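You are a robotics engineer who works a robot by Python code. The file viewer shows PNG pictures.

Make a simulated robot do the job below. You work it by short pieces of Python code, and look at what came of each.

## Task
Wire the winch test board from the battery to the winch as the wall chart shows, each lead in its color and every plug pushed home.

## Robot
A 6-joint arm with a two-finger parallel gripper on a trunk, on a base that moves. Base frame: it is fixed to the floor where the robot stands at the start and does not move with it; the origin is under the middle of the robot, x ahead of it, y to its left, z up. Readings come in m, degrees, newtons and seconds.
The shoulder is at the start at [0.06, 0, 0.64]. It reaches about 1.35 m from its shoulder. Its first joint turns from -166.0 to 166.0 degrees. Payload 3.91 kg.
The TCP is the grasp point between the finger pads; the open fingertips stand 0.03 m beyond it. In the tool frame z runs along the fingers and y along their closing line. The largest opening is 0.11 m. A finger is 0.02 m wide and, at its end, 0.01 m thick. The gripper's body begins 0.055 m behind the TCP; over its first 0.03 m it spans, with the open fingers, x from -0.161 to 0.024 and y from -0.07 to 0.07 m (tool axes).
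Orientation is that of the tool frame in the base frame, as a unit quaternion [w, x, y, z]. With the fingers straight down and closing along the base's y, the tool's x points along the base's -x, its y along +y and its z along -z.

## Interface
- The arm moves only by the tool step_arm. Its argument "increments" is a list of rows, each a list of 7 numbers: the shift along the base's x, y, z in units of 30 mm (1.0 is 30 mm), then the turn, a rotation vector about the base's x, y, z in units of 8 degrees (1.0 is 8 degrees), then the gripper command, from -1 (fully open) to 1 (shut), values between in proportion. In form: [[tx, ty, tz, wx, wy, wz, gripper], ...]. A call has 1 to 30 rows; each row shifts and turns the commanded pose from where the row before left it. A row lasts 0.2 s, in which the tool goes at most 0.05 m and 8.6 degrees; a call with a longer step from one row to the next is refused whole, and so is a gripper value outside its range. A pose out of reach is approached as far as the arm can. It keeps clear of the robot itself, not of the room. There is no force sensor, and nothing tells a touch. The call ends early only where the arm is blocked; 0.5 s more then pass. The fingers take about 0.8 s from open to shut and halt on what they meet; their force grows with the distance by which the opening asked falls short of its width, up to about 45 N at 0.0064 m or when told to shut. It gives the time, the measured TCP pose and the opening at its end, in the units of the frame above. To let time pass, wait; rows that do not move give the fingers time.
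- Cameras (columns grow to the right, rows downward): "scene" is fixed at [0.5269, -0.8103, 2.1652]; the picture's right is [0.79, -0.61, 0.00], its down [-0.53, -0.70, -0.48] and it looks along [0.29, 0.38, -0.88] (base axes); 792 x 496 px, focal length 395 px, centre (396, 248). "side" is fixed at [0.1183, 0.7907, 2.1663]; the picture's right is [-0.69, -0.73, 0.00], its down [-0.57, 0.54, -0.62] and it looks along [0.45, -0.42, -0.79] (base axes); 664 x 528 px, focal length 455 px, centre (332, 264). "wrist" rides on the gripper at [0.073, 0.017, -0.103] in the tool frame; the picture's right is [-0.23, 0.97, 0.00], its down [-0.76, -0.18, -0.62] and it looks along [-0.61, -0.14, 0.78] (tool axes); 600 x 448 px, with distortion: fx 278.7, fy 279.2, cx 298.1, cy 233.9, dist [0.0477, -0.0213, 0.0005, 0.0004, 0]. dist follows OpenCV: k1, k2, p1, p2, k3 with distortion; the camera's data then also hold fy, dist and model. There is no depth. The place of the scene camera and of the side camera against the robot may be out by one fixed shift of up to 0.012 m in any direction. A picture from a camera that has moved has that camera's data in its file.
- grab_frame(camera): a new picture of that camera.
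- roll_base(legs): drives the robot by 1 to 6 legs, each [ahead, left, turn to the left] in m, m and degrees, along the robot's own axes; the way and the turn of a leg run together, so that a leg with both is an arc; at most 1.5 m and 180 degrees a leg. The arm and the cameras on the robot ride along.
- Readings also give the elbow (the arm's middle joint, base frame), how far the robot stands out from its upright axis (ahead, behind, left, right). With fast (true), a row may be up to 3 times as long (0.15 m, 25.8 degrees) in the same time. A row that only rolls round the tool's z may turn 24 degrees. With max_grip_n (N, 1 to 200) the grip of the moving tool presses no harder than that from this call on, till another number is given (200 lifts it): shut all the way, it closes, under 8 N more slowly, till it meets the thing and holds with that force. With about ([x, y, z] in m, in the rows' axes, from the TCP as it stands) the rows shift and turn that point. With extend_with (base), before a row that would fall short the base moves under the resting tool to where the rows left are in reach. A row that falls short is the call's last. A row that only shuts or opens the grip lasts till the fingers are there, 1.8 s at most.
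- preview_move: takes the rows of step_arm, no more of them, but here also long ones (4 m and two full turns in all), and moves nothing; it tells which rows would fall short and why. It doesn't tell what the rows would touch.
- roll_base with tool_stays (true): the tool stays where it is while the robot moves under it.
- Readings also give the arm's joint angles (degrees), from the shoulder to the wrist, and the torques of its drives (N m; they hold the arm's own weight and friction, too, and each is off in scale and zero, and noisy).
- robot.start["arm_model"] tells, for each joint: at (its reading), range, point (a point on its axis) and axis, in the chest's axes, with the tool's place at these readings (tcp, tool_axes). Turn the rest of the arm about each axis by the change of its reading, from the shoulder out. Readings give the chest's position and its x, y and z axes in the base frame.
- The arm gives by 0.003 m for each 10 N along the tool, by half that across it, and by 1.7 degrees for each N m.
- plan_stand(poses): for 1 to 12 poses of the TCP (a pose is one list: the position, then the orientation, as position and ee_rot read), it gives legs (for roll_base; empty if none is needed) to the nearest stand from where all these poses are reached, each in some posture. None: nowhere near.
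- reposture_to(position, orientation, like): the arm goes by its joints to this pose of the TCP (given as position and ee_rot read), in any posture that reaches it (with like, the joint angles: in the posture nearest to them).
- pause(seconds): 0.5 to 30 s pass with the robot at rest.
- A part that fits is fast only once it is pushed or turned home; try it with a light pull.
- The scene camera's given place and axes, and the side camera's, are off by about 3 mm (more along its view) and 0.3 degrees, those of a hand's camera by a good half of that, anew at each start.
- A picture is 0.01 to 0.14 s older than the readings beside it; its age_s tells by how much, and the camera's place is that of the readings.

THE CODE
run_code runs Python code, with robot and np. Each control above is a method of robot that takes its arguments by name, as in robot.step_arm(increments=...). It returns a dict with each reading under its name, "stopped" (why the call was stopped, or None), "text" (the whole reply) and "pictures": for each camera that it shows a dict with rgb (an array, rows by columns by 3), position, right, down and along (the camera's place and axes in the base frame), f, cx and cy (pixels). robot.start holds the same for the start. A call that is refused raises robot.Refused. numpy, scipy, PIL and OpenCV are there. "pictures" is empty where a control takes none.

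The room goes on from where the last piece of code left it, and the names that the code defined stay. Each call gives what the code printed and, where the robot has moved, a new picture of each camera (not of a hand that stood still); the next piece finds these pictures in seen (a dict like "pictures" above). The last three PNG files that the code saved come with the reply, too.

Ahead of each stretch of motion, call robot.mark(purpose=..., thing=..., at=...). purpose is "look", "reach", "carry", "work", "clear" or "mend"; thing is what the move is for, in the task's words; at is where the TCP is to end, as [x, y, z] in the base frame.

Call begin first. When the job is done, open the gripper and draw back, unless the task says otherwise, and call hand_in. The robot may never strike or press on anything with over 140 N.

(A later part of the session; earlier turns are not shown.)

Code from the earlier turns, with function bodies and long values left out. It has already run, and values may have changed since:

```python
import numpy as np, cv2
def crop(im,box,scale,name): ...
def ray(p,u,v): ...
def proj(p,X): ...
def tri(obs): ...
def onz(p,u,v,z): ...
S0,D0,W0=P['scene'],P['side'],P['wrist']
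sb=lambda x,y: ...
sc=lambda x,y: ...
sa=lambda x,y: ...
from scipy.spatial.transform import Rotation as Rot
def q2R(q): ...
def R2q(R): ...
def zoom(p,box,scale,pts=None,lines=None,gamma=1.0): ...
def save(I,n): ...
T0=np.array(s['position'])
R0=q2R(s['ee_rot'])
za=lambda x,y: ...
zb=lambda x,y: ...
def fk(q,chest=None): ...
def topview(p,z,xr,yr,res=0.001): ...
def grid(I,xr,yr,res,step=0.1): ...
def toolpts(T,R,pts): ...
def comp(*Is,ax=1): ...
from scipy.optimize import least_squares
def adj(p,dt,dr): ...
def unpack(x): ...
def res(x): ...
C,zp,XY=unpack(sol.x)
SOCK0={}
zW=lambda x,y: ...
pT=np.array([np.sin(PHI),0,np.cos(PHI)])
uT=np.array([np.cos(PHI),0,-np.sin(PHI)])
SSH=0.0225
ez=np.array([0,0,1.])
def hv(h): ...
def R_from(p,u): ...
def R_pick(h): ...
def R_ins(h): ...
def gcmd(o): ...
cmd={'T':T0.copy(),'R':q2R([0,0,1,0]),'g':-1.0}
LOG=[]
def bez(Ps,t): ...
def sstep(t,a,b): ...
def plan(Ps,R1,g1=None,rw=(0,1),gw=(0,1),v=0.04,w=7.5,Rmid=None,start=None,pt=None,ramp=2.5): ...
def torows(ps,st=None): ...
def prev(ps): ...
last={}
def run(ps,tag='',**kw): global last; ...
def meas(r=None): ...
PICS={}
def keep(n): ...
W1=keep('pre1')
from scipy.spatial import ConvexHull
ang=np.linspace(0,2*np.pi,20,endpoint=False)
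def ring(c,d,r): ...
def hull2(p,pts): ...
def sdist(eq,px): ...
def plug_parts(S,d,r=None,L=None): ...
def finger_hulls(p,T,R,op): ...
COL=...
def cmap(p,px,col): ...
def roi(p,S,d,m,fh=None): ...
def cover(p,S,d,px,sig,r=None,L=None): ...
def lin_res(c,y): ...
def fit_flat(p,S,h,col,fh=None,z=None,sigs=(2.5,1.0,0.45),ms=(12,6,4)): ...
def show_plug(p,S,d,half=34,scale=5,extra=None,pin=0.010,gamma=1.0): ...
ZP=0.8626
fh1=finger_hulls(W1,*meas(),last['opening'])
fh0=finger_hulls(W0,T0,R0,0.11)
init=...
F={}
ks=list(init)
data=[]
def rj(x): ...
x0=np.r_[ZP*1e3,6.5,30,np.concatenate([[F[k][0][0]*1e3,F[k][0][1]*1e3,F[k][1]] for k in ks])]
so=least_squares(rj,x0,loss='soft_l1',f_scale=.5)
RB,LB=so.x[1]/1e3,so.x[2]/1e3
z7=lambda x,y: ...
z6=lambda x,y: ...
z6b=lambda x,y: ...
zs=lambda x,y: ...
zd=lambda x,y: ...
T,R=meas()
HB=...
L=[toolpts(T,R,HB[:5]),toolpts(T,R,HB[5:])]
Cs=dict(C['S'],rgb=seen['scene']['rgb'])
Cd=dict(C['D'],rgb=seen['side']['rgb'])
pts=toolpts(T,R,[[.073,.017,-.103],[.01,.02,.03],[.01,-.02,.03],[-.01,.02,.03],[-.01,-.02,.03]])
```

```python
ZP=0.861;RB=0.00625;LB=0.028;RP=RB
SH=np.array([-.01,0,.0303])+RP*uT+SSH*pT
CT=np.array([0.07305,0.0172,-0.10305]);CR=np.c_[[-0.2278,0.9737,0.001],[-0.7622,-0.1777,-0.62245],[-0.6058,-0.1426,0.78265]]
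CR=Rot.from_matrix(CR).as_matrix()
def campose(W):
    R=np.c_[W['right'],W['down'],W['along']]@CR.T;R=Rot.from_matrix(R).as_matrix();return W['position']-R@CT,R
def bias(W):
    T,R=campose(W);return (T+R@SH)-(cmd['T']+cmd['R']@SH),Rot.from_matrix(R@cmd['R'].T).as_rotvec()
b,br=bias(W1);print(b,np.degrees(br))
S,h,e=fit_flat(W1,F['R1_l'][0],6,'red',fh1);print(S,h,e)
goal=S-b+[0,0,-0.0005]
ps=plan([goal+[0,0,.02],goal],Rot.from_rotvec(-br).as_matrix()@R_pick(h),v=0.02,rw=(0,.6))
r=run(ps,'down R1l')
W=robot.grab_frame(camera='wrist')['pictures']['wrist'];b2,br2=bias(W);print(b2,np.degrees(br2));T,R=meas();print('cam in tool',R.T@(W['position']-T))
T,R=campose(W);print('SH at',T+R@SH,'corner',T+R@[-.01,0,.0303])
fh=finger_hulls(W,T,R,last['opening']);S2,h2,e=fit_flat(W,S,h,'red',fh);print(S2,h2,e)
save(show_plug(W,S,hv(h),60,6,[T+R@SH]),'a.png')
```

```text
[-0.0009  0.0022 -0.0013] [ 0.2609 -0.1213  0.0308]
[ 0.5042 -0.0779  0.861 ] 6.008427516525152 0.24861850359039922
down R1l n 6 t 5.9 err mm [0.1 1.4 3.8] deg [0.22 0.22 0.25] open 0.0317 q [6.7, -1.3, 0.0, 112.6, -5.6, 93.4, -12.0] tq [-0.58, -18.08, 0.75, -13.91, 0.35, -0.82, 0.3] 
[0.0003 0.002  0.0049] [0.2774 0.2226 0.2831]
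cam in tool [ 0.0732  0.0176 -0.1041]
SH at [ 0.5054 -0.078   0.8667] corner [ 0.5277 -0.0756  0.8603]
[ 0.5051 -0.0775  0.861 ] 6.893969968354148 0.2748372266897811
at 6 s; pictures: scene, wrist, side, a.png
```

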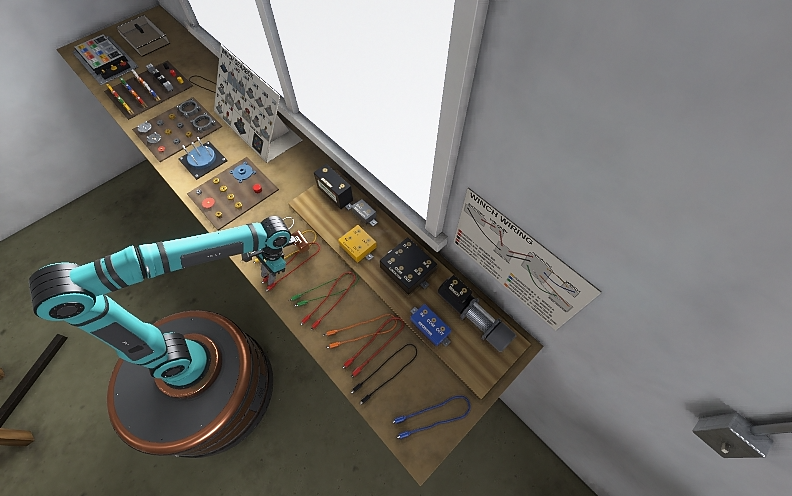

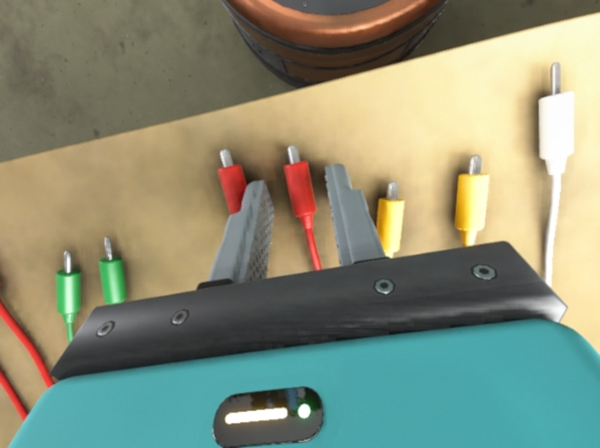

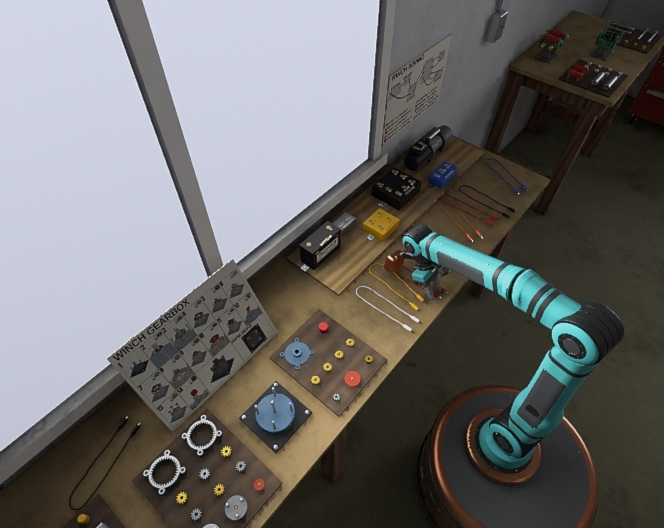

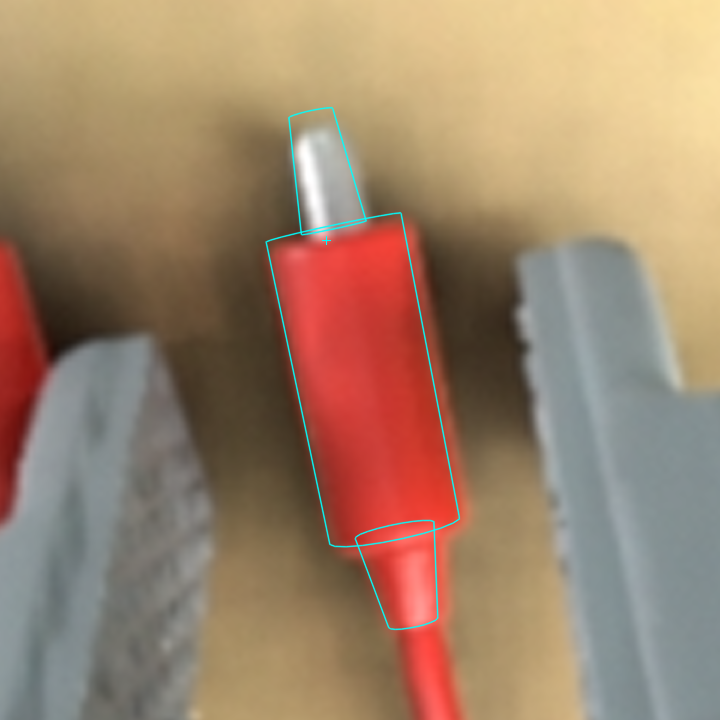

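```python
W2=keep('down1')
T,R=campose(W2)
fh2=finger_hulls(W2,T,R,last['opening'])
# dense check of the bench height: best match of the two wrist views, rectified to plane z
def ncc(z,xr,yr,Wa=W1,Wb=W2,res=0.0004):
    A=topview(Wa,z,xr,yr,res).astype(np.float32);B=topview(Wb,z,xr,yr,res).astype(np.float32)
    f=lambda I:(I[...,2]-0.64*I[...,0])+(I[...,1]-.87*I[...,0])
    a,b=f(A),f(B);m=int(0.006/res)
    c=cv2.matchTemplate(b,a[m:-m,m:-m],cv2.TM_CCOEFF_NORMED);_,mx,_,l=cv2.minMaxLoc(c)
    sx=(c[l[1],l[0]-1]-c[l[1],l[0]+1])/2/(c[l[1],l[0]-1]+c[l[1],l[0]+1]-2*mx) if 0<l[0]<2*m else 0
    sy=(c[l[1]-1,l[0]]-c[l[1]+1,l[0]])/2/(c[l[1]-1,l[0]]+c[l[1]+1,l[0]]-2*mx) if 0<l[1]<2*m else 0
    return np.round([-(l[1]+sy-m)*res*1e3,-(l[0]+sx-m)*res*1e3,mx],2)
for z in(0.857,0.861,0.865):
    print(z,'white',ncc(z,(0.47,0.525),(0.025,0.062)),'yellow',ncc(z,(0.505,0.555),(-0.008,0.03)),'red',ncc(z,(0.485,0.54),(-0.092,-0.064)),'green',ncc(z,(0.53,0.575),(-0.25,-0.18)))
save(zoom(W2,(200,130,420,290),6),'a.png')
L=[toolpts(T,R,HB[:5]),toolpts(T,R,HB[5:])]
Cs=dict(C['S'],rgb=seen['scene']['rgb']);Cd=dict(C['D'],rgb=seen['side']['rgb'])
save(comp(zoom(Cs,(235,210,320,295),8,None,None,.8),zoom(Cd,(372,222,457,307),8,None,None,.7)),'b.png')
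for l in LOG: print(l['r']['chest position'],l['r']['chest axes'])
```

```text
0.857 white [0.62 1.86 0.99] yellow [1.24 2.1  0.97] red [0.67 0.56 0.98] green [ 1.24 -1.29  0.98]
0.861 white [0.78 1.32 0.98] yellow [1.2  1.61 0.97] red [0.81 0.65 0.98] green [ 1.15 -0.4   0.98]
0.865 white [1.05 0.64 0.98] yellow [1.15 1.1  0.97] red [0.88 0.74 0.98] green [1.1  0.51 0.98]
[0.0607, -0.0002, 0.6394] [[1.0, 0.0, -0.0027], [0.0, 1.0, 0.0002], [0.0027, -0.0002, 1.0]]
[0.0605, -0.0002, 0.6395] [[1.0, 0.0, -0.0023], [0.0, 1.0, 0.0002], [0.0023, -0.0002, 1.0]]
at 6 s; pictures: a.png, b.png
```

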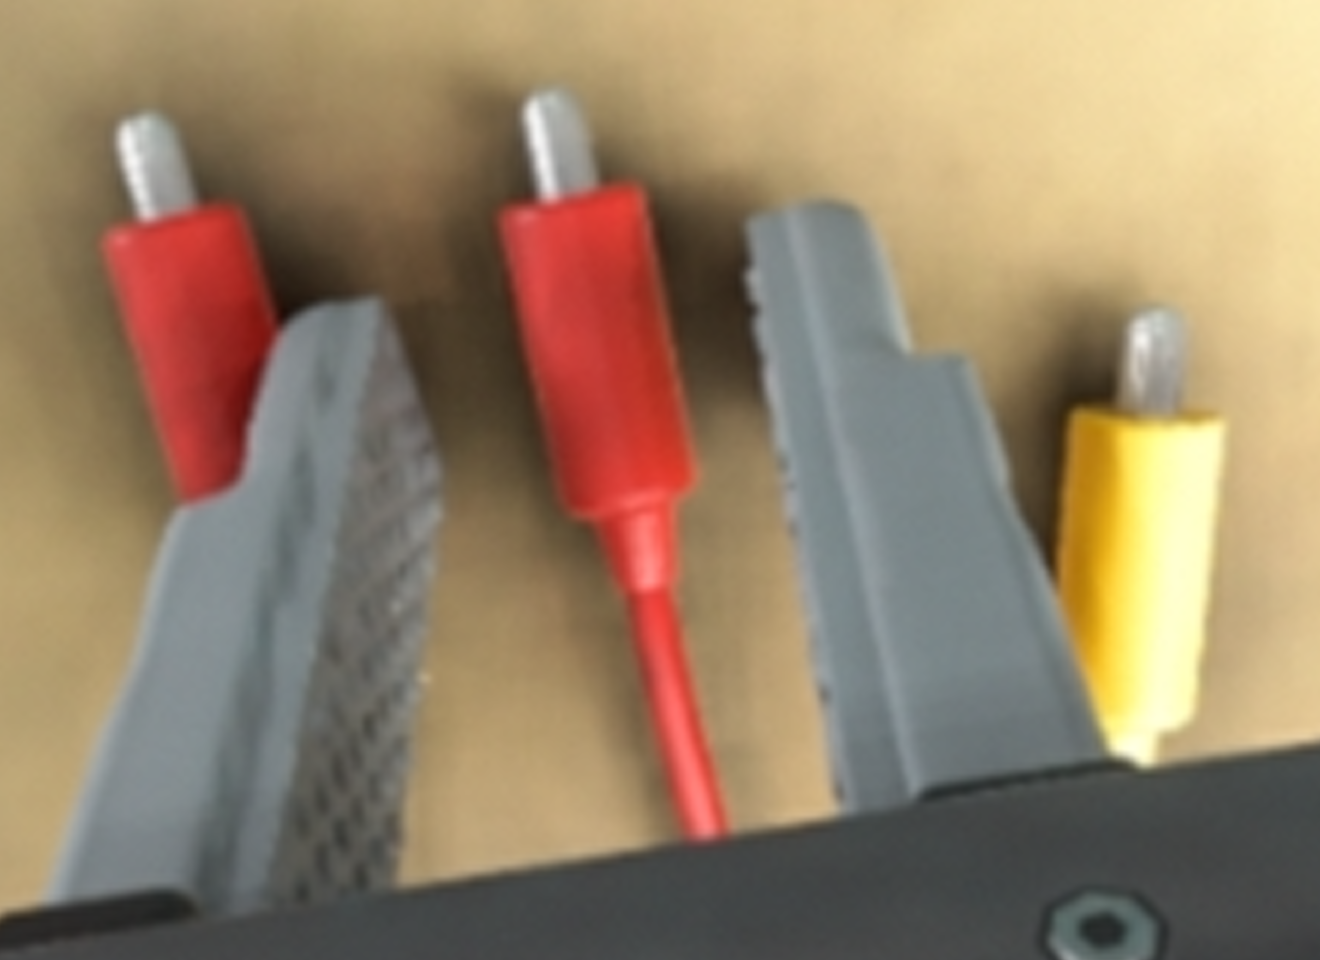

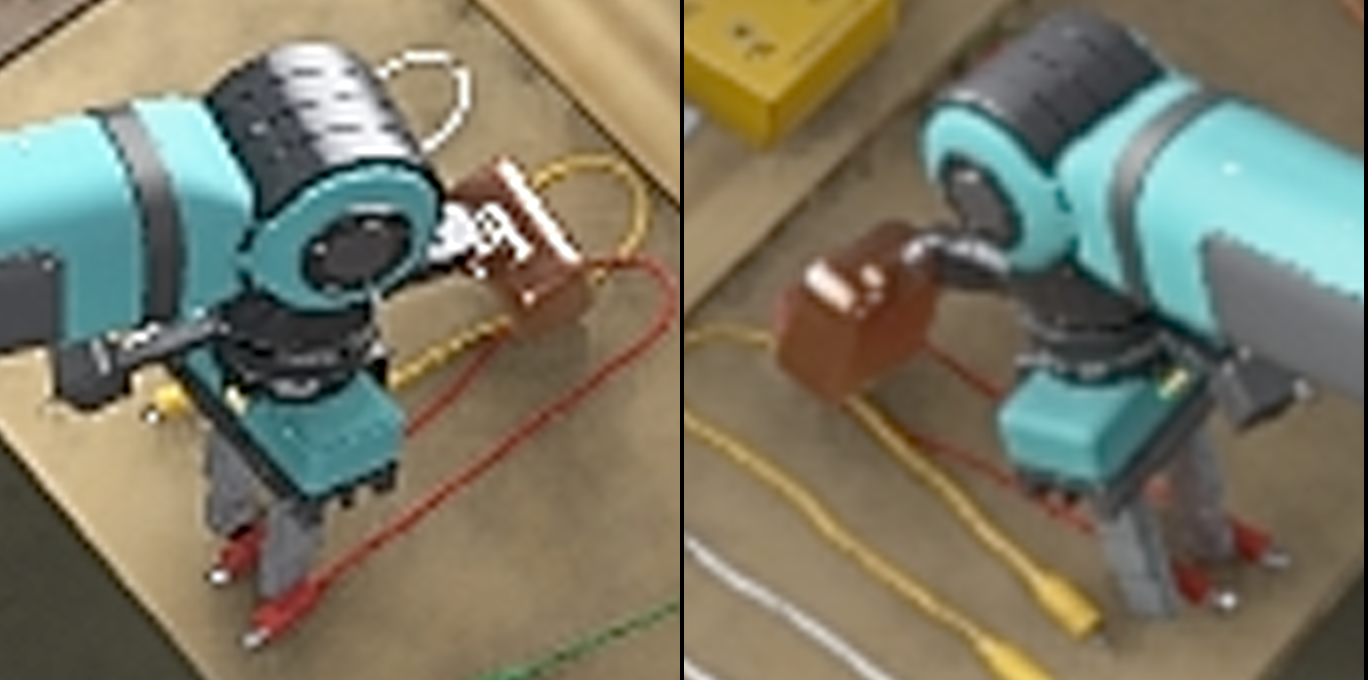

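```python
ZT=0.860;ZP=ZT+RB
def hold(g,n=1,dT=(0,0,0)):
    return [{'T':cmd['T']+np.array(dT,float),'R':cmd['R'],'g':g} for _ in range(n)]
ps=hold(cmd['g'],1,(0,0,0.004));ps.append(dict(ps[0],g=1.0))
r=run(ps,'close R1l')
W=robot.grab_frame(camera='wrist')['pictures']['wrist'];print(bias(W))
T,R=campose(W);print('SH at',T+R@SH,'corner',T+R@[-.01,0,.0303])
save(show_plug(W,T+R@SH,-R@pT,55,6),'a.png')
for k in 'SD': C[k]['position']=C[k]['position']+[0,0,0.004]
for k in SOCK0: SOCK0[k]=SOCK0[k]+[0,0,.004]
save(comp(zoom(S0,(300,150,470,300),5,gamma=.6)),'b.png')
save(comp(zoom(D0,(285,120,465,285),5,gamma=.6)),'c.png')
```

```text
close R1l n 2 t 6.5 err mm [0.7 2.6 0.1] deg [ 0.   -0.04  0.3 ] open 0.0109 q [6.6, -1.5, 0.0, 112.6, -5.6, 93.2, -11.8] tq [-0.63, -23.82, 0.62, -17.76, -0.2, 0.19, 0.34] 
(array([0.0011, 0.002 , 0.0013]), array([ 0.0013, -0.0032,  0.0044]))
SH at [ 0.5063 -0.0781  0.8672] corner [ 0.5286 -0.0756  0.8609]
at 7 s; pictures: scene, wrist, side, a.png, b.png, c.png
```

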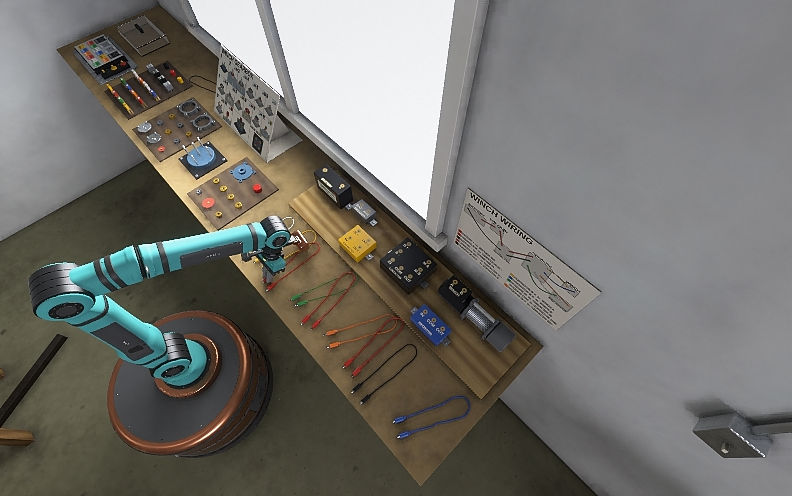

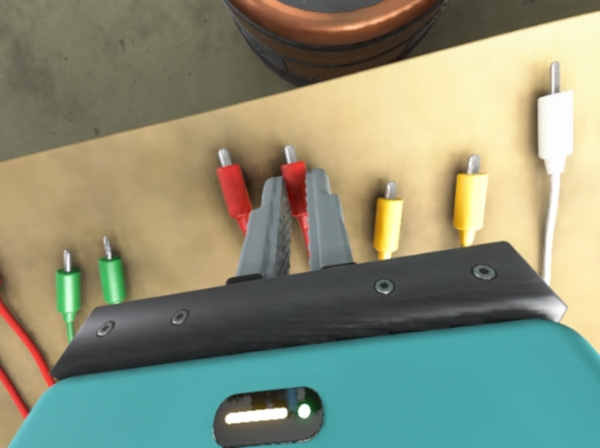

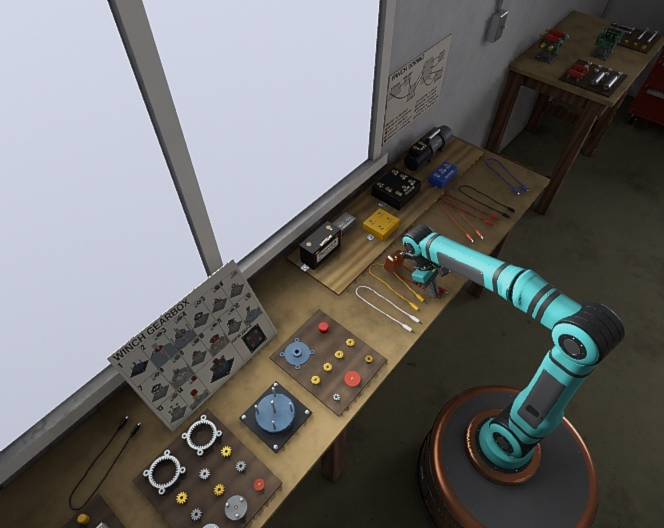

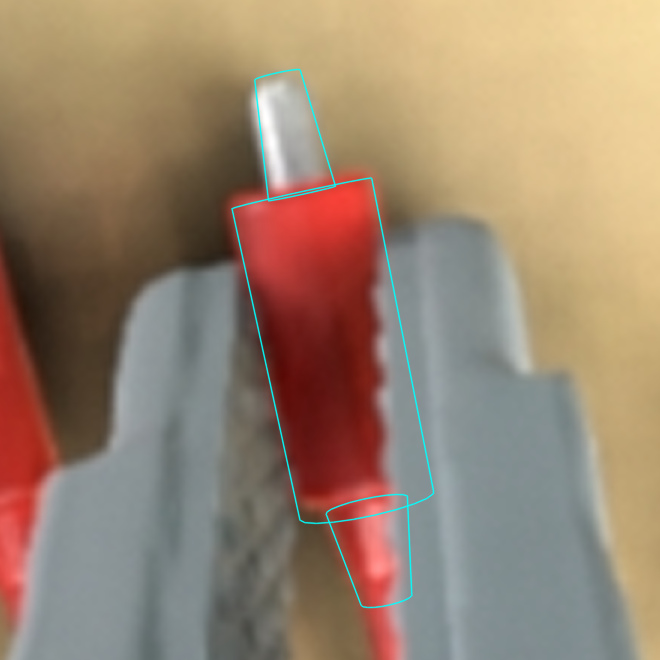

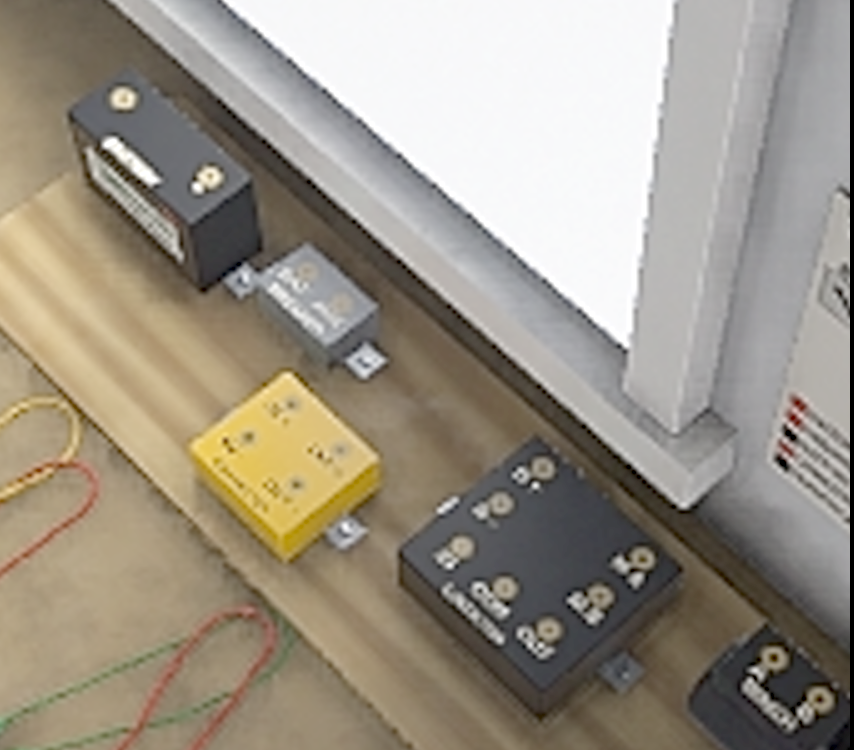

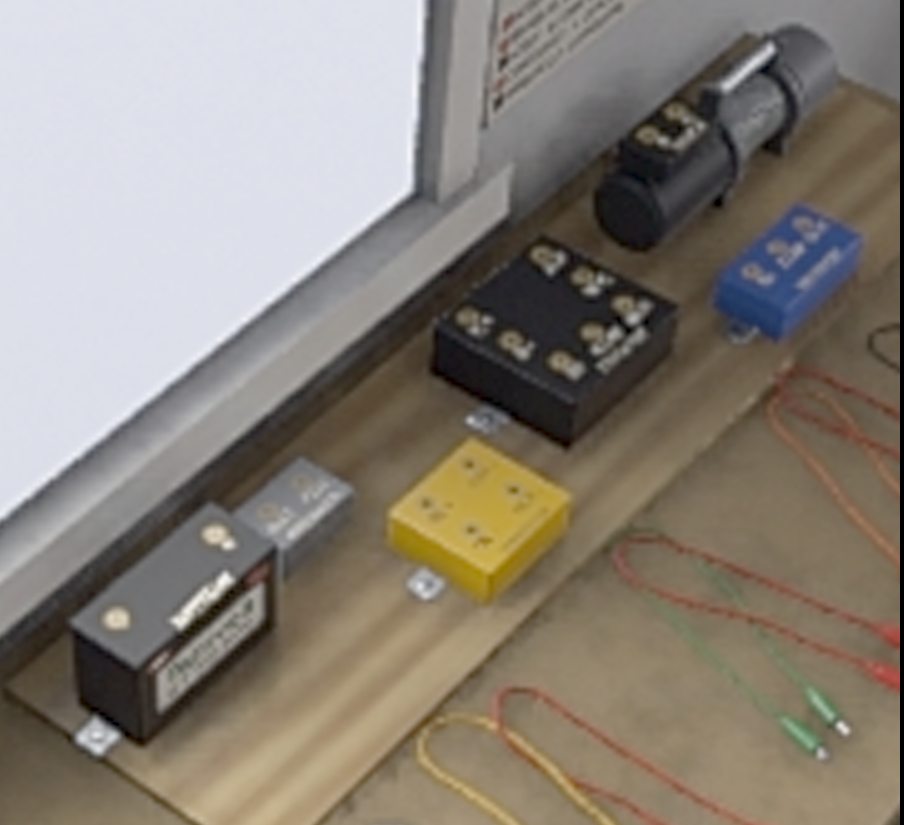

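```python
RB=RP=0.006;LB=0.027;ZP=ZT+RB
SH=np.array([-.01,0,.0303])+RP*uT+SSH*pT
s5=lambda x,y:(300+x/5,150+y/5);d5=lambda x,y:(285+x/5,120+y/5)
BA=np.radians(5.85);BX=np.array([np.cos(BA),np.sin(BA),0]);BY=np.array([-np.sin(BA),np.cos(BA),0]);RBd=np.c_[BX,BY,ez]
for k,a,b in [('sill top',(690,478),(510,165)),('sill bot',(686,510),(510,215)),('frame l',(625,390),(440,203)),('frame r',(676,435),(476,180)),
 ('bat bl',(130,68),(70,625)),('bat fr',(193,226),(276,548)),('brk fr',(328,347),(355,493)),('brk br',(378,308),(303,457)),('con bl',(287,370),(388,515)),('con fr',(285,538),(570,500)),('ctr bl',(540,437),(432,322)),('ctr fr',(542,690),(680,312))]:
    X,e=tri([(C['S'],*s5(*a)),(C['D'],*d5(*b))]);print(k,X,'board frame',X@RBd,e)
for k,uv in[('rec bl',(715,280)),('rec fr',(862,238))]: print(k,onz(C['D'],*d5(*uv),0.906)@RBd)
for k in SOCK0: print(k,SOCK0[k]@RBd,end='; ')
```

```text
sill top [ 1.0402 -0.3928  0.9975] board frame [ 0.9948 -0.4968  0.9975] [0.2, 0.2]
sill bot [ 1.039  -0.3945  0.9492] board frame [ 0.9933 -0.4983  0.9492] [3.2, 3.2]
frame l [ 1.046  -0.3147  1.001 ] board frame [ 1.0085 -0.4196  1.001 ] [1.5, 1.5]
frame r [ 1.0518 -0.3619  0.9955] board frame [ 1.0095 -0.4672  0.9955] [3.0, 3.0]
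bat bl [0.9424 0.1648 0.9628] board frame [0.9543 0.0679 0.9628] [0.6, 0.6]
bat fr [0.8979 0.0094 0.9604] board frame [ 0.8942 -0.0822  0.9604] [1.4, 1.4]
brk fr [ 0.9329 -0.1089  0.9057] board frame [ 0.917  -0.2035  0.9057] [2.3, 2.3]
brk br [ 0.9838 -0.1046  0.9091] board frame [ 0.968  -0.2043  0.9091] [1.0, 1.0]
con bl [ 0.8966 -0.1084  0.9089] board frame [ 0.8809 -0.1992  0.9089] [1.3, 1.3]
con fr [ 0.8149 -0.2223  0.9055] board frame [ 0.788  -0.3042  0.9055] [2.1, 2.1]
ctr bl [ 1.0075 -0.2745  0.9245] board frame [ 0.9743 -0.3758  0.9245] [0.5, 0.5]
ctr fr [ 0.8835 -0.4312  0.9215] board frame [ 0.835  -0.519   0.9215] [2.8, 2.8]
rec bl [ 0.8395 -0.5859  0.906 ]
rec fr [ 0.7746 -0.711   0.906 ]
bat- [0.931  0.0453 0.967 ]; bat+ [ 0.9305 -0.0592  0.9672]; brk bat [ 0.949  -0.1413  0.9129]; brk aux [ 0.9484 -0.1825  0.9089]; in+ [ 0.8643 -0.2249  0.9106]; in- [ 0.8213 -0.2237  0.9091]; out+ [ 0.8637 -0.2806  0.912 ]; out- [ 0.8232 -0.2786  0.9122]; B+ [ 0.9532 -0.3973  0.9284]; B- [ 0.9116 -0.398   0.9273]; IN [ 0.8678 -0.4037  0.9267]; COM [ 0.8676 -0.4468  0.9288]; OUT [ 0.8675 -0.4905  0.9281]; MA [ 0.9538 -0.4975  0.9285]; MB [ 0.9115 -0.4974  0.9278]; wA [ 0.944  -0.6209  0.9805]; wB [ 0.9427 -0.6616  0.9822]; rIN [ 0.8218 -0.6133  0.9079]; rCOM [ 0.8221 -0.6525  0.9076]; rOUT [ 0.8223 -0.6923  0.9072]; board c1 [0.759  0.0872 0.8653]; board c2 [ 0.7583 -0.9223  0.8763]; white1 [0.4838 0.0395 0.8659]; white2 [ 0.4819 -0.0039  0.8668]; blue1 [ 0.5192 -0.7846  0.8639]; blue2 [ 0.4986 -0.8236  0.8664]; chartTL [ 1.0411 -0.5224  1.3021];
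at 7 s; pictures: none, as the robot has not moved
```

```python
ENV={'table':(0.452,1.041,-0.95,1.9,0.78,0.860),'board':(0.758,1.01,-0.922,0.088,0.86,0.868),'wall':(1.035,1.3,-2,2,0,3),'sill':(0.993,1.05,-0.50,1.4,0.945,0.999),'frame':(1.008,1.05,-0.468,-0.418,0.99,2.2),
'battery':(0.894,0.955,-0.083,0.069,0.86,0.964),'breaker':(0.916,0.969,-0.205,-0.118,0.86,0.909),'connector':(0.787,0.882,-0.305,-0.198,0.86,0.909),'contactor':(0.834,0.975,-0.52,-0.375,0.86,0.926),
'receiver':(0.773,0.841,-0.716,-0.586,0.86,0.906),'winchtop':(0.91,0.965,-0.686,-0.597,0.86,0.979),'winch':(0.89,0.985,-0.90,-0.585,0.86,0.962)}
def boxpts(x0,x1,y0,y1,z0,z1,st=0.008):
    g=np.array(np.meshgrid(*[np.linspace(a,b,max(2,int(np.ceil((b-a)/st))+1)) for a,b in((x0,x1),(y0,y1),(z0,z1))],indexing='ij'))
    m=np.zeros(g.shape[1:],bool);m[[0,-1]]=True;m[:,[0,-1]]=True;m[:,:,[0,-1]]=True
    return g[:,m].T
def hand_parts(op):
    y=op/2;H={}
    f=np.r_[boxpts(-.01,.01,y,y+.009,.008,.0303,.005),boxpts(-.01,.01,y,y+.016,-.02,.008),boxpts(-.011,.011,y,y+.026,-.055,-.02)]
    H['fingers']=np.r_[f,f*[1,-1,1]]
    H['body']=np.r_[boxpts(-.024,.026,-.07,.07,-.075,-.055),boxpts(-.028,.03,-.07,.07,-.115,-.075),boxpts(-.042,.042,-.042,.042,-.17,-.115,.012)]
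    H['wrist']=boxpts(-.045,.045,-.05,.05,-.25,-.16,.015)
    b=boxpts(0,1,-.03,.04,0,1,.2);b=np.r_[b,boxpts(0,1,-.03,.04,0,1,.2)*[1,0,1]]
    hz=np.array([-.103,0,-.115])+b[:,:1]*np.array([-.027,0,-.016])+b[:,2:]*np.array([-.031,0,.055])+b[:,1:2]*np.array([0,1,0])
    H['housing']=np.r_[hz,boxpts(-.163,-.14,-.01,.02,-.08,-.062),boxpts(-.11,-.04,-.01,.015,-.14,-.115)]
    H['camera']=boxpts(.057,.097,-.002,.036,-.13,-.092)
    return H
PLUGGED={}
def sdbox(Pb,b):
    lo=np.array(b[0::2]);hi=np.array(b[1::2]);d=np.maximum(lo-Pb,Pb-hi)
    return np.linalg.norm(np.maximum(d,0),axis=1)+np.minimum(d.max(1),0)
def clear(ps,op=0.012,top=5,skip=(),thr=0.03):
    H=hand_parts(op);best={};E=dict(ENV)
    for k,X in PLUGGED.items():
        u,v,z=X@RBd;E['plug '+k]=(u-.006,u+.006,v-.006,v+.006,z,z+.036)
    for i,p in enumerate(ps):
        for hn,pts in H.items():
            Pb=toolpts(p['T'],p['R'],pts)@RBd
            for en,b in E.items():
                if en in skip or (hn,en) in skip: continue
                d=sdbox(Pb,b).min()
                if d<best.get((hn,en),(thr,0))[0]: best[(hn,en)]=(d,i)
    return [(k,round(v[0]*1e3),v[1]) for k,v in sorted(best.items(),key=lambda kv:kv[1][0])[:top]]
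def R_tilt(h,th): return Rot.from_rotvec(np.cross(ez,hv(h))*np.radians(-(th+25))).as_matrix()@R_pick(h)
assert np.allclose(R_tilt(10,65),R_ins(10),atol=1e-6)
def shp(): return cmd['T']+cmd['R']@SH
a=shp();K=SOCK0['bat+'];hd=6
goal=K-0.05*hv(hd)+[0,0,0.085]
ps=plan([a+[0,0,.09],goal+[-.17,-.04,0.0],goal],R_tilt(hd,30),rw=(0.1,1))
print(len(ps),clear(ps),prev(ps))
robot.mark(purpose='carry',thing='red lead plug to BATTERY +',at=[float(x) for x in K-R_ins(hd)@SH])
r=run(ps,'carry1')
```

```text
14 [(('fingers', 'table'), 7, 0), (('housing', 'table'), 26, 0)] every row is in reach
carry1 n 14 t 9.8 err mm [-0.7  3.1  0.4] deg [ 0.06  0.07 -0.05] open 0.011 q [-1.8, 11.5, 0.0, 77.3, 2.4, 61.1, -4.7] tq [-1.12, -39.4, 0.83, -20.25, 0.22, -1.13, 0.29]
at 10 s; pictures: scene, wrist, side
```

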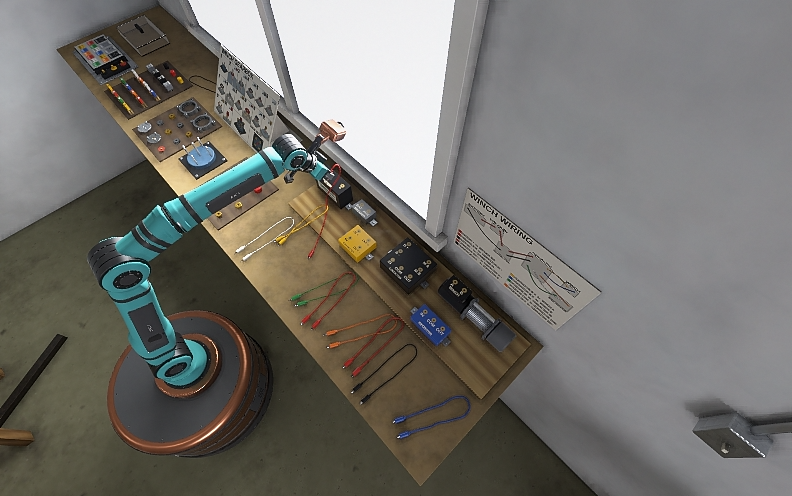

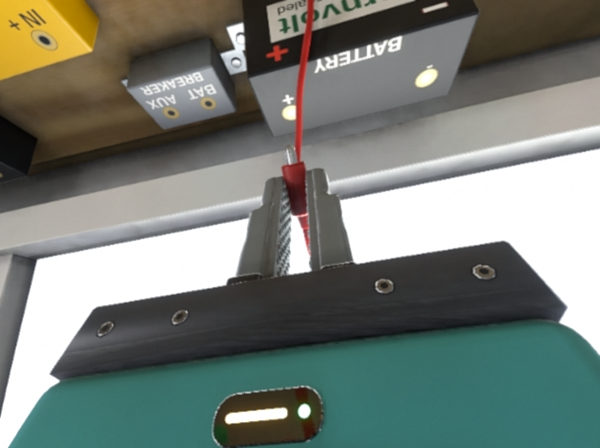

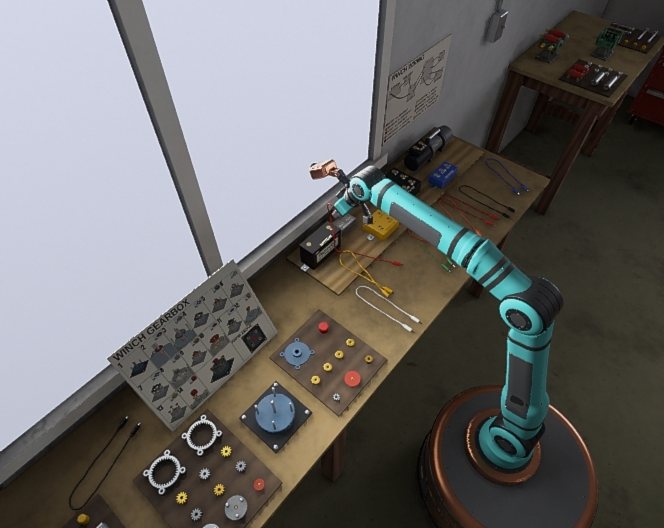

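```python
W3=keep('view1')
def fx(c,pics=None): 
    pics=pics or seen;return dict(C[c],rgb=pics['scene' if c=='S' else 'side']['rgb'])
save(zoom(W3,(130,0,480,260),4),'a.png')
save(comp(zoom(fx('S'),(255,150,375,280),6,gamma=.7),zoom(fx('D'),(295,180,415,310),6,gamma=.6)),'b.png')
print(bias(W3));T,R=meas();print('cam in tool',R.T@(W3['position']-T))
```

```text
(array([0.001 , 0.0019, 0.0003]), array([ 0.0015, -0.0006, -0.0008]))
cam in tool [ 0.0719  0.0157 -0.1021]
at 10 s; pictures: a.png, b.png
```

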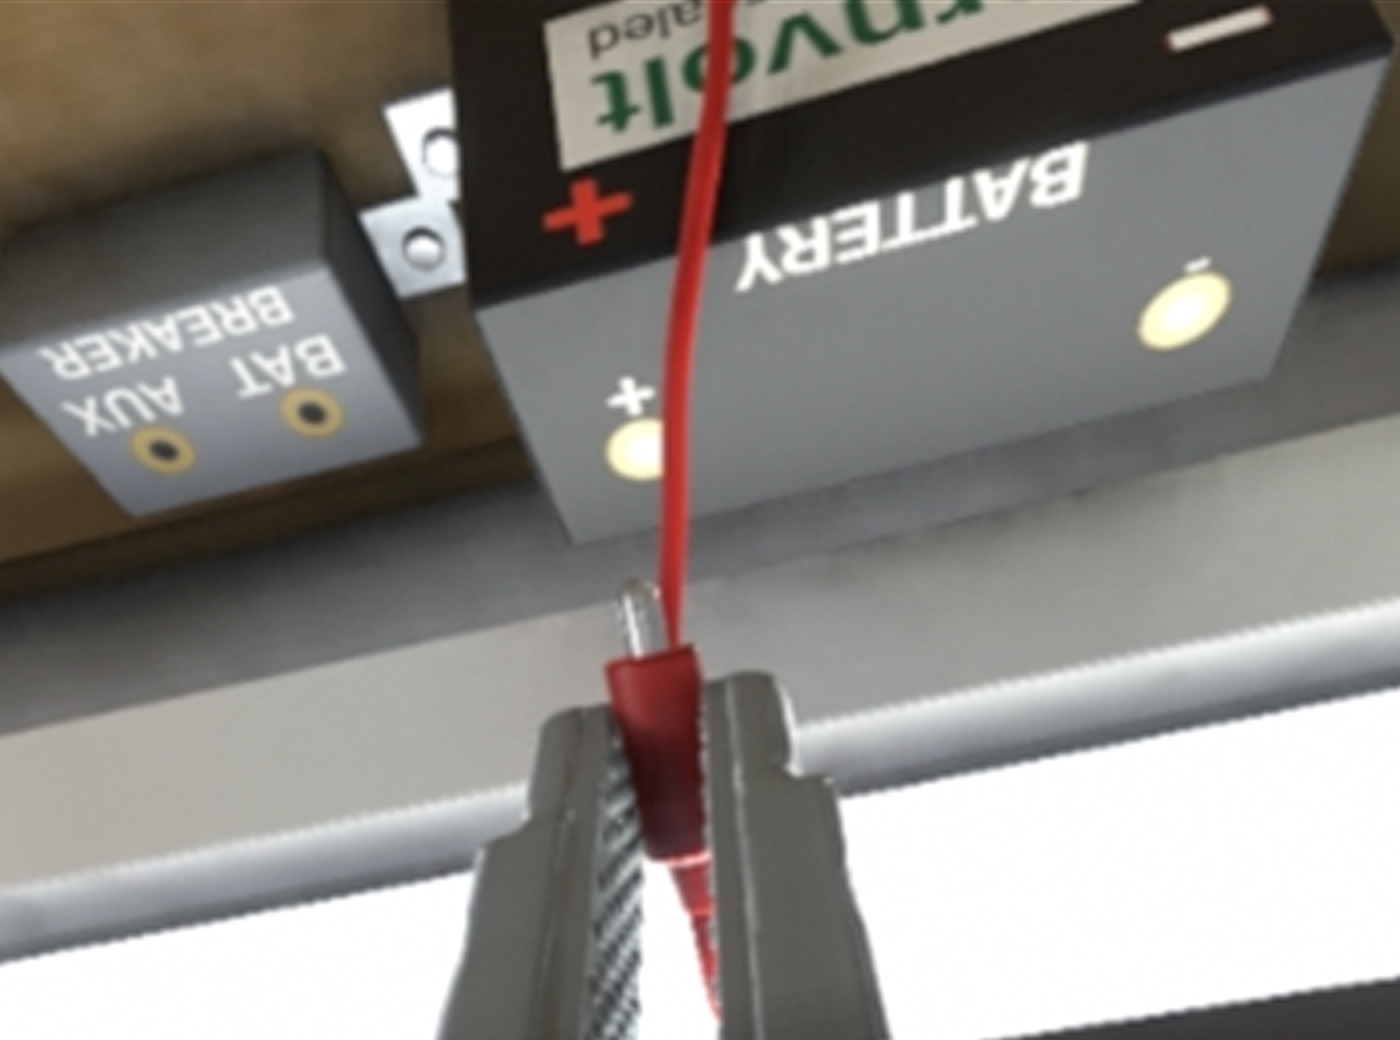

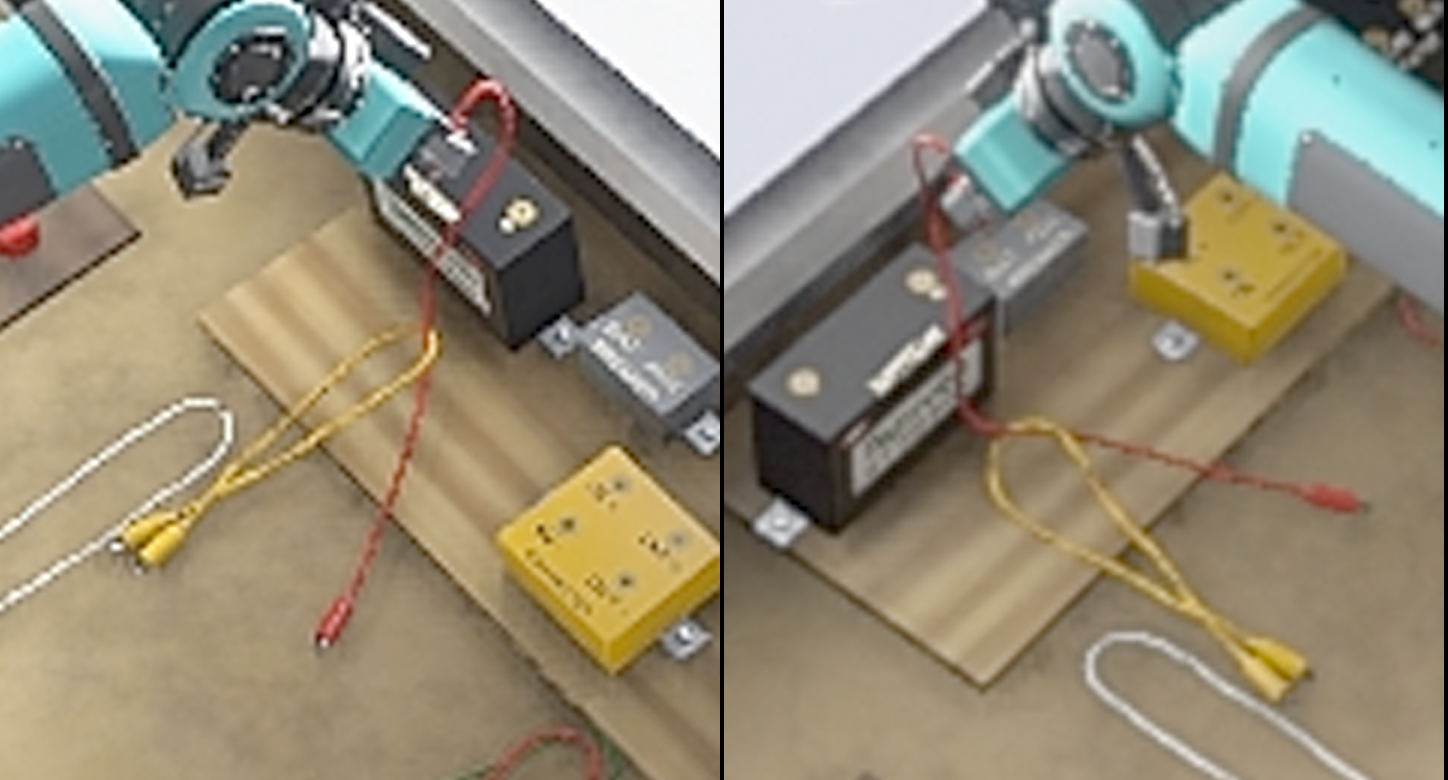

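```python
from scipy.ndimage import map_coordinates
from scipy.optimize import minimize
_r=np.arange(0.0008,0.0092,0.0005);_a=np.linspace(0,2*np.pi,40,endpoint=False)
_off=np.stack([_r[:,None]*np.cos(_a),_r[:,None]*np.sin(_a),0*_r[:,None]*_a],-1).reshape(-1,3)
def sock_fit(p,X,rad=0.006,step=0.001):
    im=p['rgb'].astype(np.float32)
    def cost(d):
        uv=proj(p,X+np.r_[d,0]*1e-3+_off).astype(np.float32).reshape(len(_r),len(_a),2)
        v=cv2.remap(im,uv[...,0],uv[...,1],cv2.INTER_CUBIC,borderMode=cv2.BORDER_REPLICATE)
        med=np.median(v,axis=1,keepdims=True);e=np.linalg.norm(v-med,axis=2)
        tot=np.linalg.norm(v-np.median(v.reshape(-1,3),axis=0),axis=2)
        return np.log1p(e/12).mean()/np.log1p(tot/12).mean()
    g=np.arange(-rad,rad+1e-9,step)*1e3;best=min(((cost((a,b)),a,b) for a in g for b in g))
    so=minimize(cost,best[1:],method='Nelder-Mead',options={'xatol':.01,'fatol':1e-5,'initial_simplex':np.array(best[1:])+np.array([[0,0],[.6,0],[0,.6]])})
    Y=X+np.r_[so.x,0]*1e-3;return Y,proj(p,Y)[0],so.fun
def show_sock(p,Y,half=22,scale=5,label=''):
    c=proj(p,Y)[0];I=zoom(p,(c[0]-half,c[1]-half,c[0]+half,c[1]+half),scale,[Y],None,.8)
    for q in proj(p,ring(Y,ez,.007)): cv2.circle(I,tuple(((q-c+half)*scale).round().astype(int).tolist()),1,(0,255,255),-1)
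    cv2.putText(I,label,(3,14),0,.5,(255,0,255),1);return I
SOCK={k:SOCK0[k].copy() for k in list(SOCK0)[:20]}
for g in(['bat-','bat+'],['brk bat','brk aux'],['in+','in-','out+','out-'],['B+','B-','IN','COM','OUT','MA','MB'],['wA','wB'],['rIN','rCOM','rOUT']):
    z=np.mean([SOCK[k][2] for k in g])
    for k in g: SOCK[k][2]=z
tl=[];OBS=[]
for k in['bat+','bat-','brk bat','brk aux','in+']:
    Y,uv,c=sock_fit(W3,SOCK[k]);print(k,Y,(Y-SOCK[k])*1e3,uv,round(c,2));tl.append(show_sock(W3,Y,label=k));OBS.append(('view1',k,uv))
save(comp(*tl),'a.png')
K=sock_fit(W3,SOCK['bat+'])[0];hd=22;b,br=bias(W3)
a=shp();goal=K+[0,0,0.023]-b
ps=plan([a+[0.025,0.045,-0.02],goal+[-0.003,0.045,0.004],goal],R_ins(hd),rw=(0,.8),v=.03)
print(len(ps),clear(ps),prev(ps))
r=run(ps,'hover1')
```

```text
bat+ [0.9333 0.0348 0.9671] [ 1.6355 -1.1493  0.    ] [291.0121 112.3808] 0.48
bat- [0.9228 0.1373 0.9671] [ 1.2901 -2.6394  0.    ] [425.8621  77.8275] 0.19
brk bat [ 0.9615 -0.0447  0.9109] [ 3.0111 -0.8236  0.    ] [208.0934 103.4236] 0.4
brk aux [ 0.9654 -0.084   0.9109] [3.2931 0.8812 0.    ] [170.9346 112.7234] 0.39
in+ [ 0.8852 -0.1367  0.911 ] [ 2.4769 -1.0413  0.    ] [44.0753 39.9131] 0.2
9 [] every row is in reach
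hover1 n 9 t 12.5 err mm [-1.7  1.2  1.1] deg [-0.2   0.11  0.18] open 0.011 q [3.7, 8.6, 0.0, 97.9, 66.2, 25.3, -75.7] tq [-1.28, -37.58, 1.11, -20.76, 0.59, -0.57, 0.34]
at 12 s; pictures: scene, wrist, side, a.png
```

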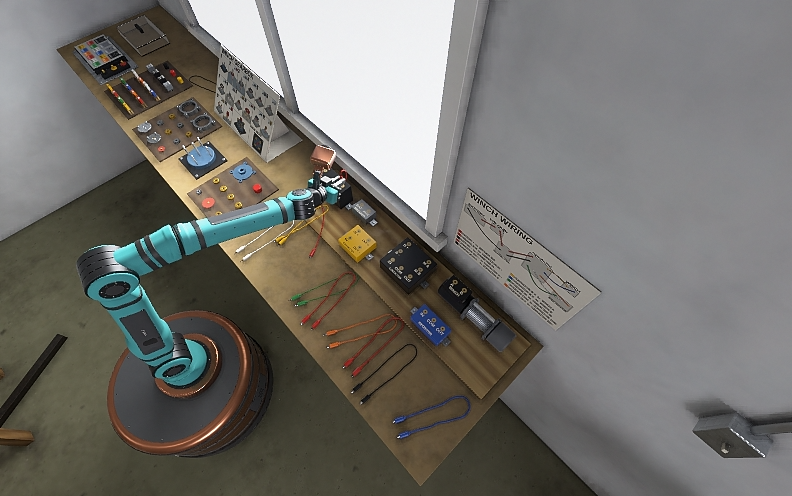

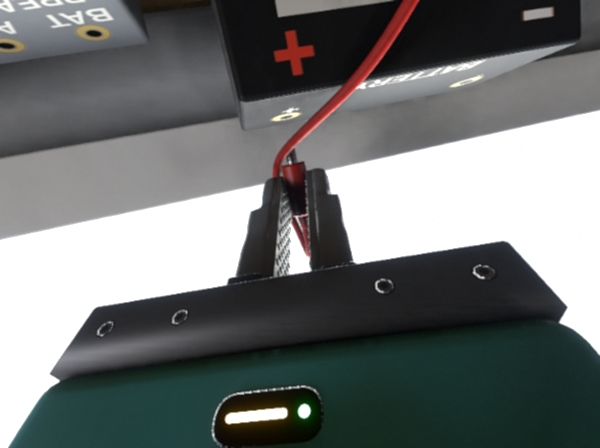

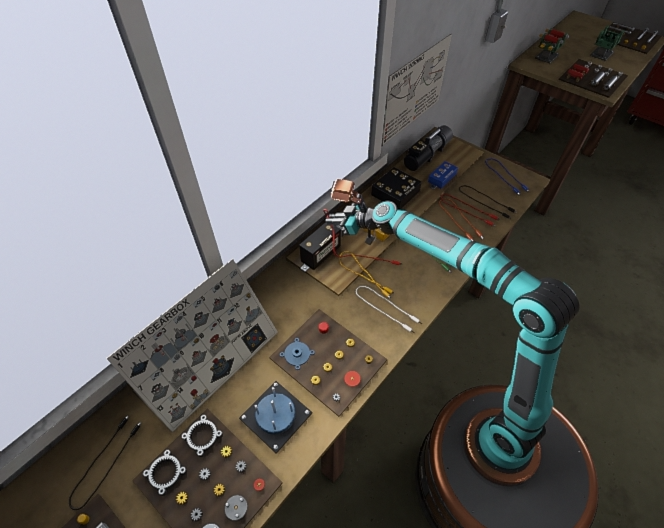

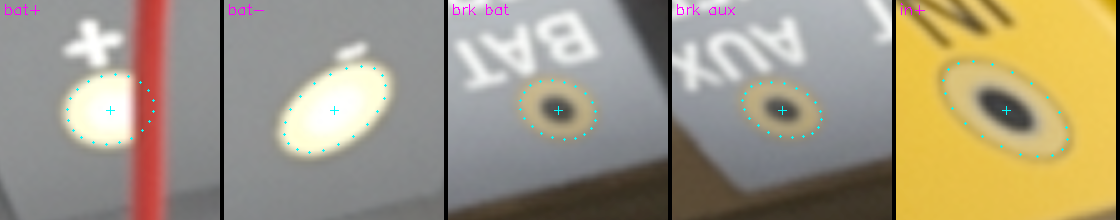

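```python
W4=keep('hover1');T,R=campose(W4);print(bias(W4),T+R@SH)
pts=[T+R@SH,T+R@(SH+pT*.0095),T+R@(SH+pT*.023),K]
save(zoom(W4,(230,70,380,270),6,pts,None,.6),'a.png')
save(comp(zoom(fx('S'),(295,135,375,235),8,gamma=.7),zoom(fx('D'),(300,175,380,275),8,gamma=.6)),'b.png')
tl=[]
for k in['bat+','bat-','brk bat','brk aux']:
    X=sock_fit(W3,SOCK[k])[0]
    Y,uv,c=sock_fit(W4,X,rad=.008);print(k,Y,(Y-X)*1e3,uv,round(c,2),tri([(W3,*[o[2] for o in OBS if o[1]==k][0]),(W4,*uv)]));tl.append(show_sock(W4,Y,label=k))
save(comp(*tl),'c.png')
```

```text
(array([-0.0012,  0.0025,  0.0032]), array([-0.0058,  0.0007, -0.0008])) [0.9311 0.0354 0.993 ]
bat+ [0.9306 0.0395 0.9671] [-2.7147  4.6954  0.    ] [289.8943 109.8168] 0.48 (array([0.9306, 0.037 , 0.9682]), [2.5, 2.5])
bat- [0.927  0.1499 0.9671] [ 4.1802 12.5886  0.    ] [474.0552  77.7729] 0.7 (array([0.9176, 0.1365, 0.9702]), [2.3, 2.3])
brk bat [ 0.9662 -0.0433  0.9109] [4.6895 1.4262 0.    ] [93.6871 33.2247] 0.4 (array([ 0.9576, -0.0423,  0.9152]), [0.8, 0.8])
brk aux [ 0.9703 -0.0837  0.9109] [4.9163 0.3602 0.    ] [ 5.9347 45.5373] 0.5 (array([ 0.9619, -0.081 ,  0.9149]), [0.9, 0.9])
at 12 s; pictures: a.png, b.png, c.png
```

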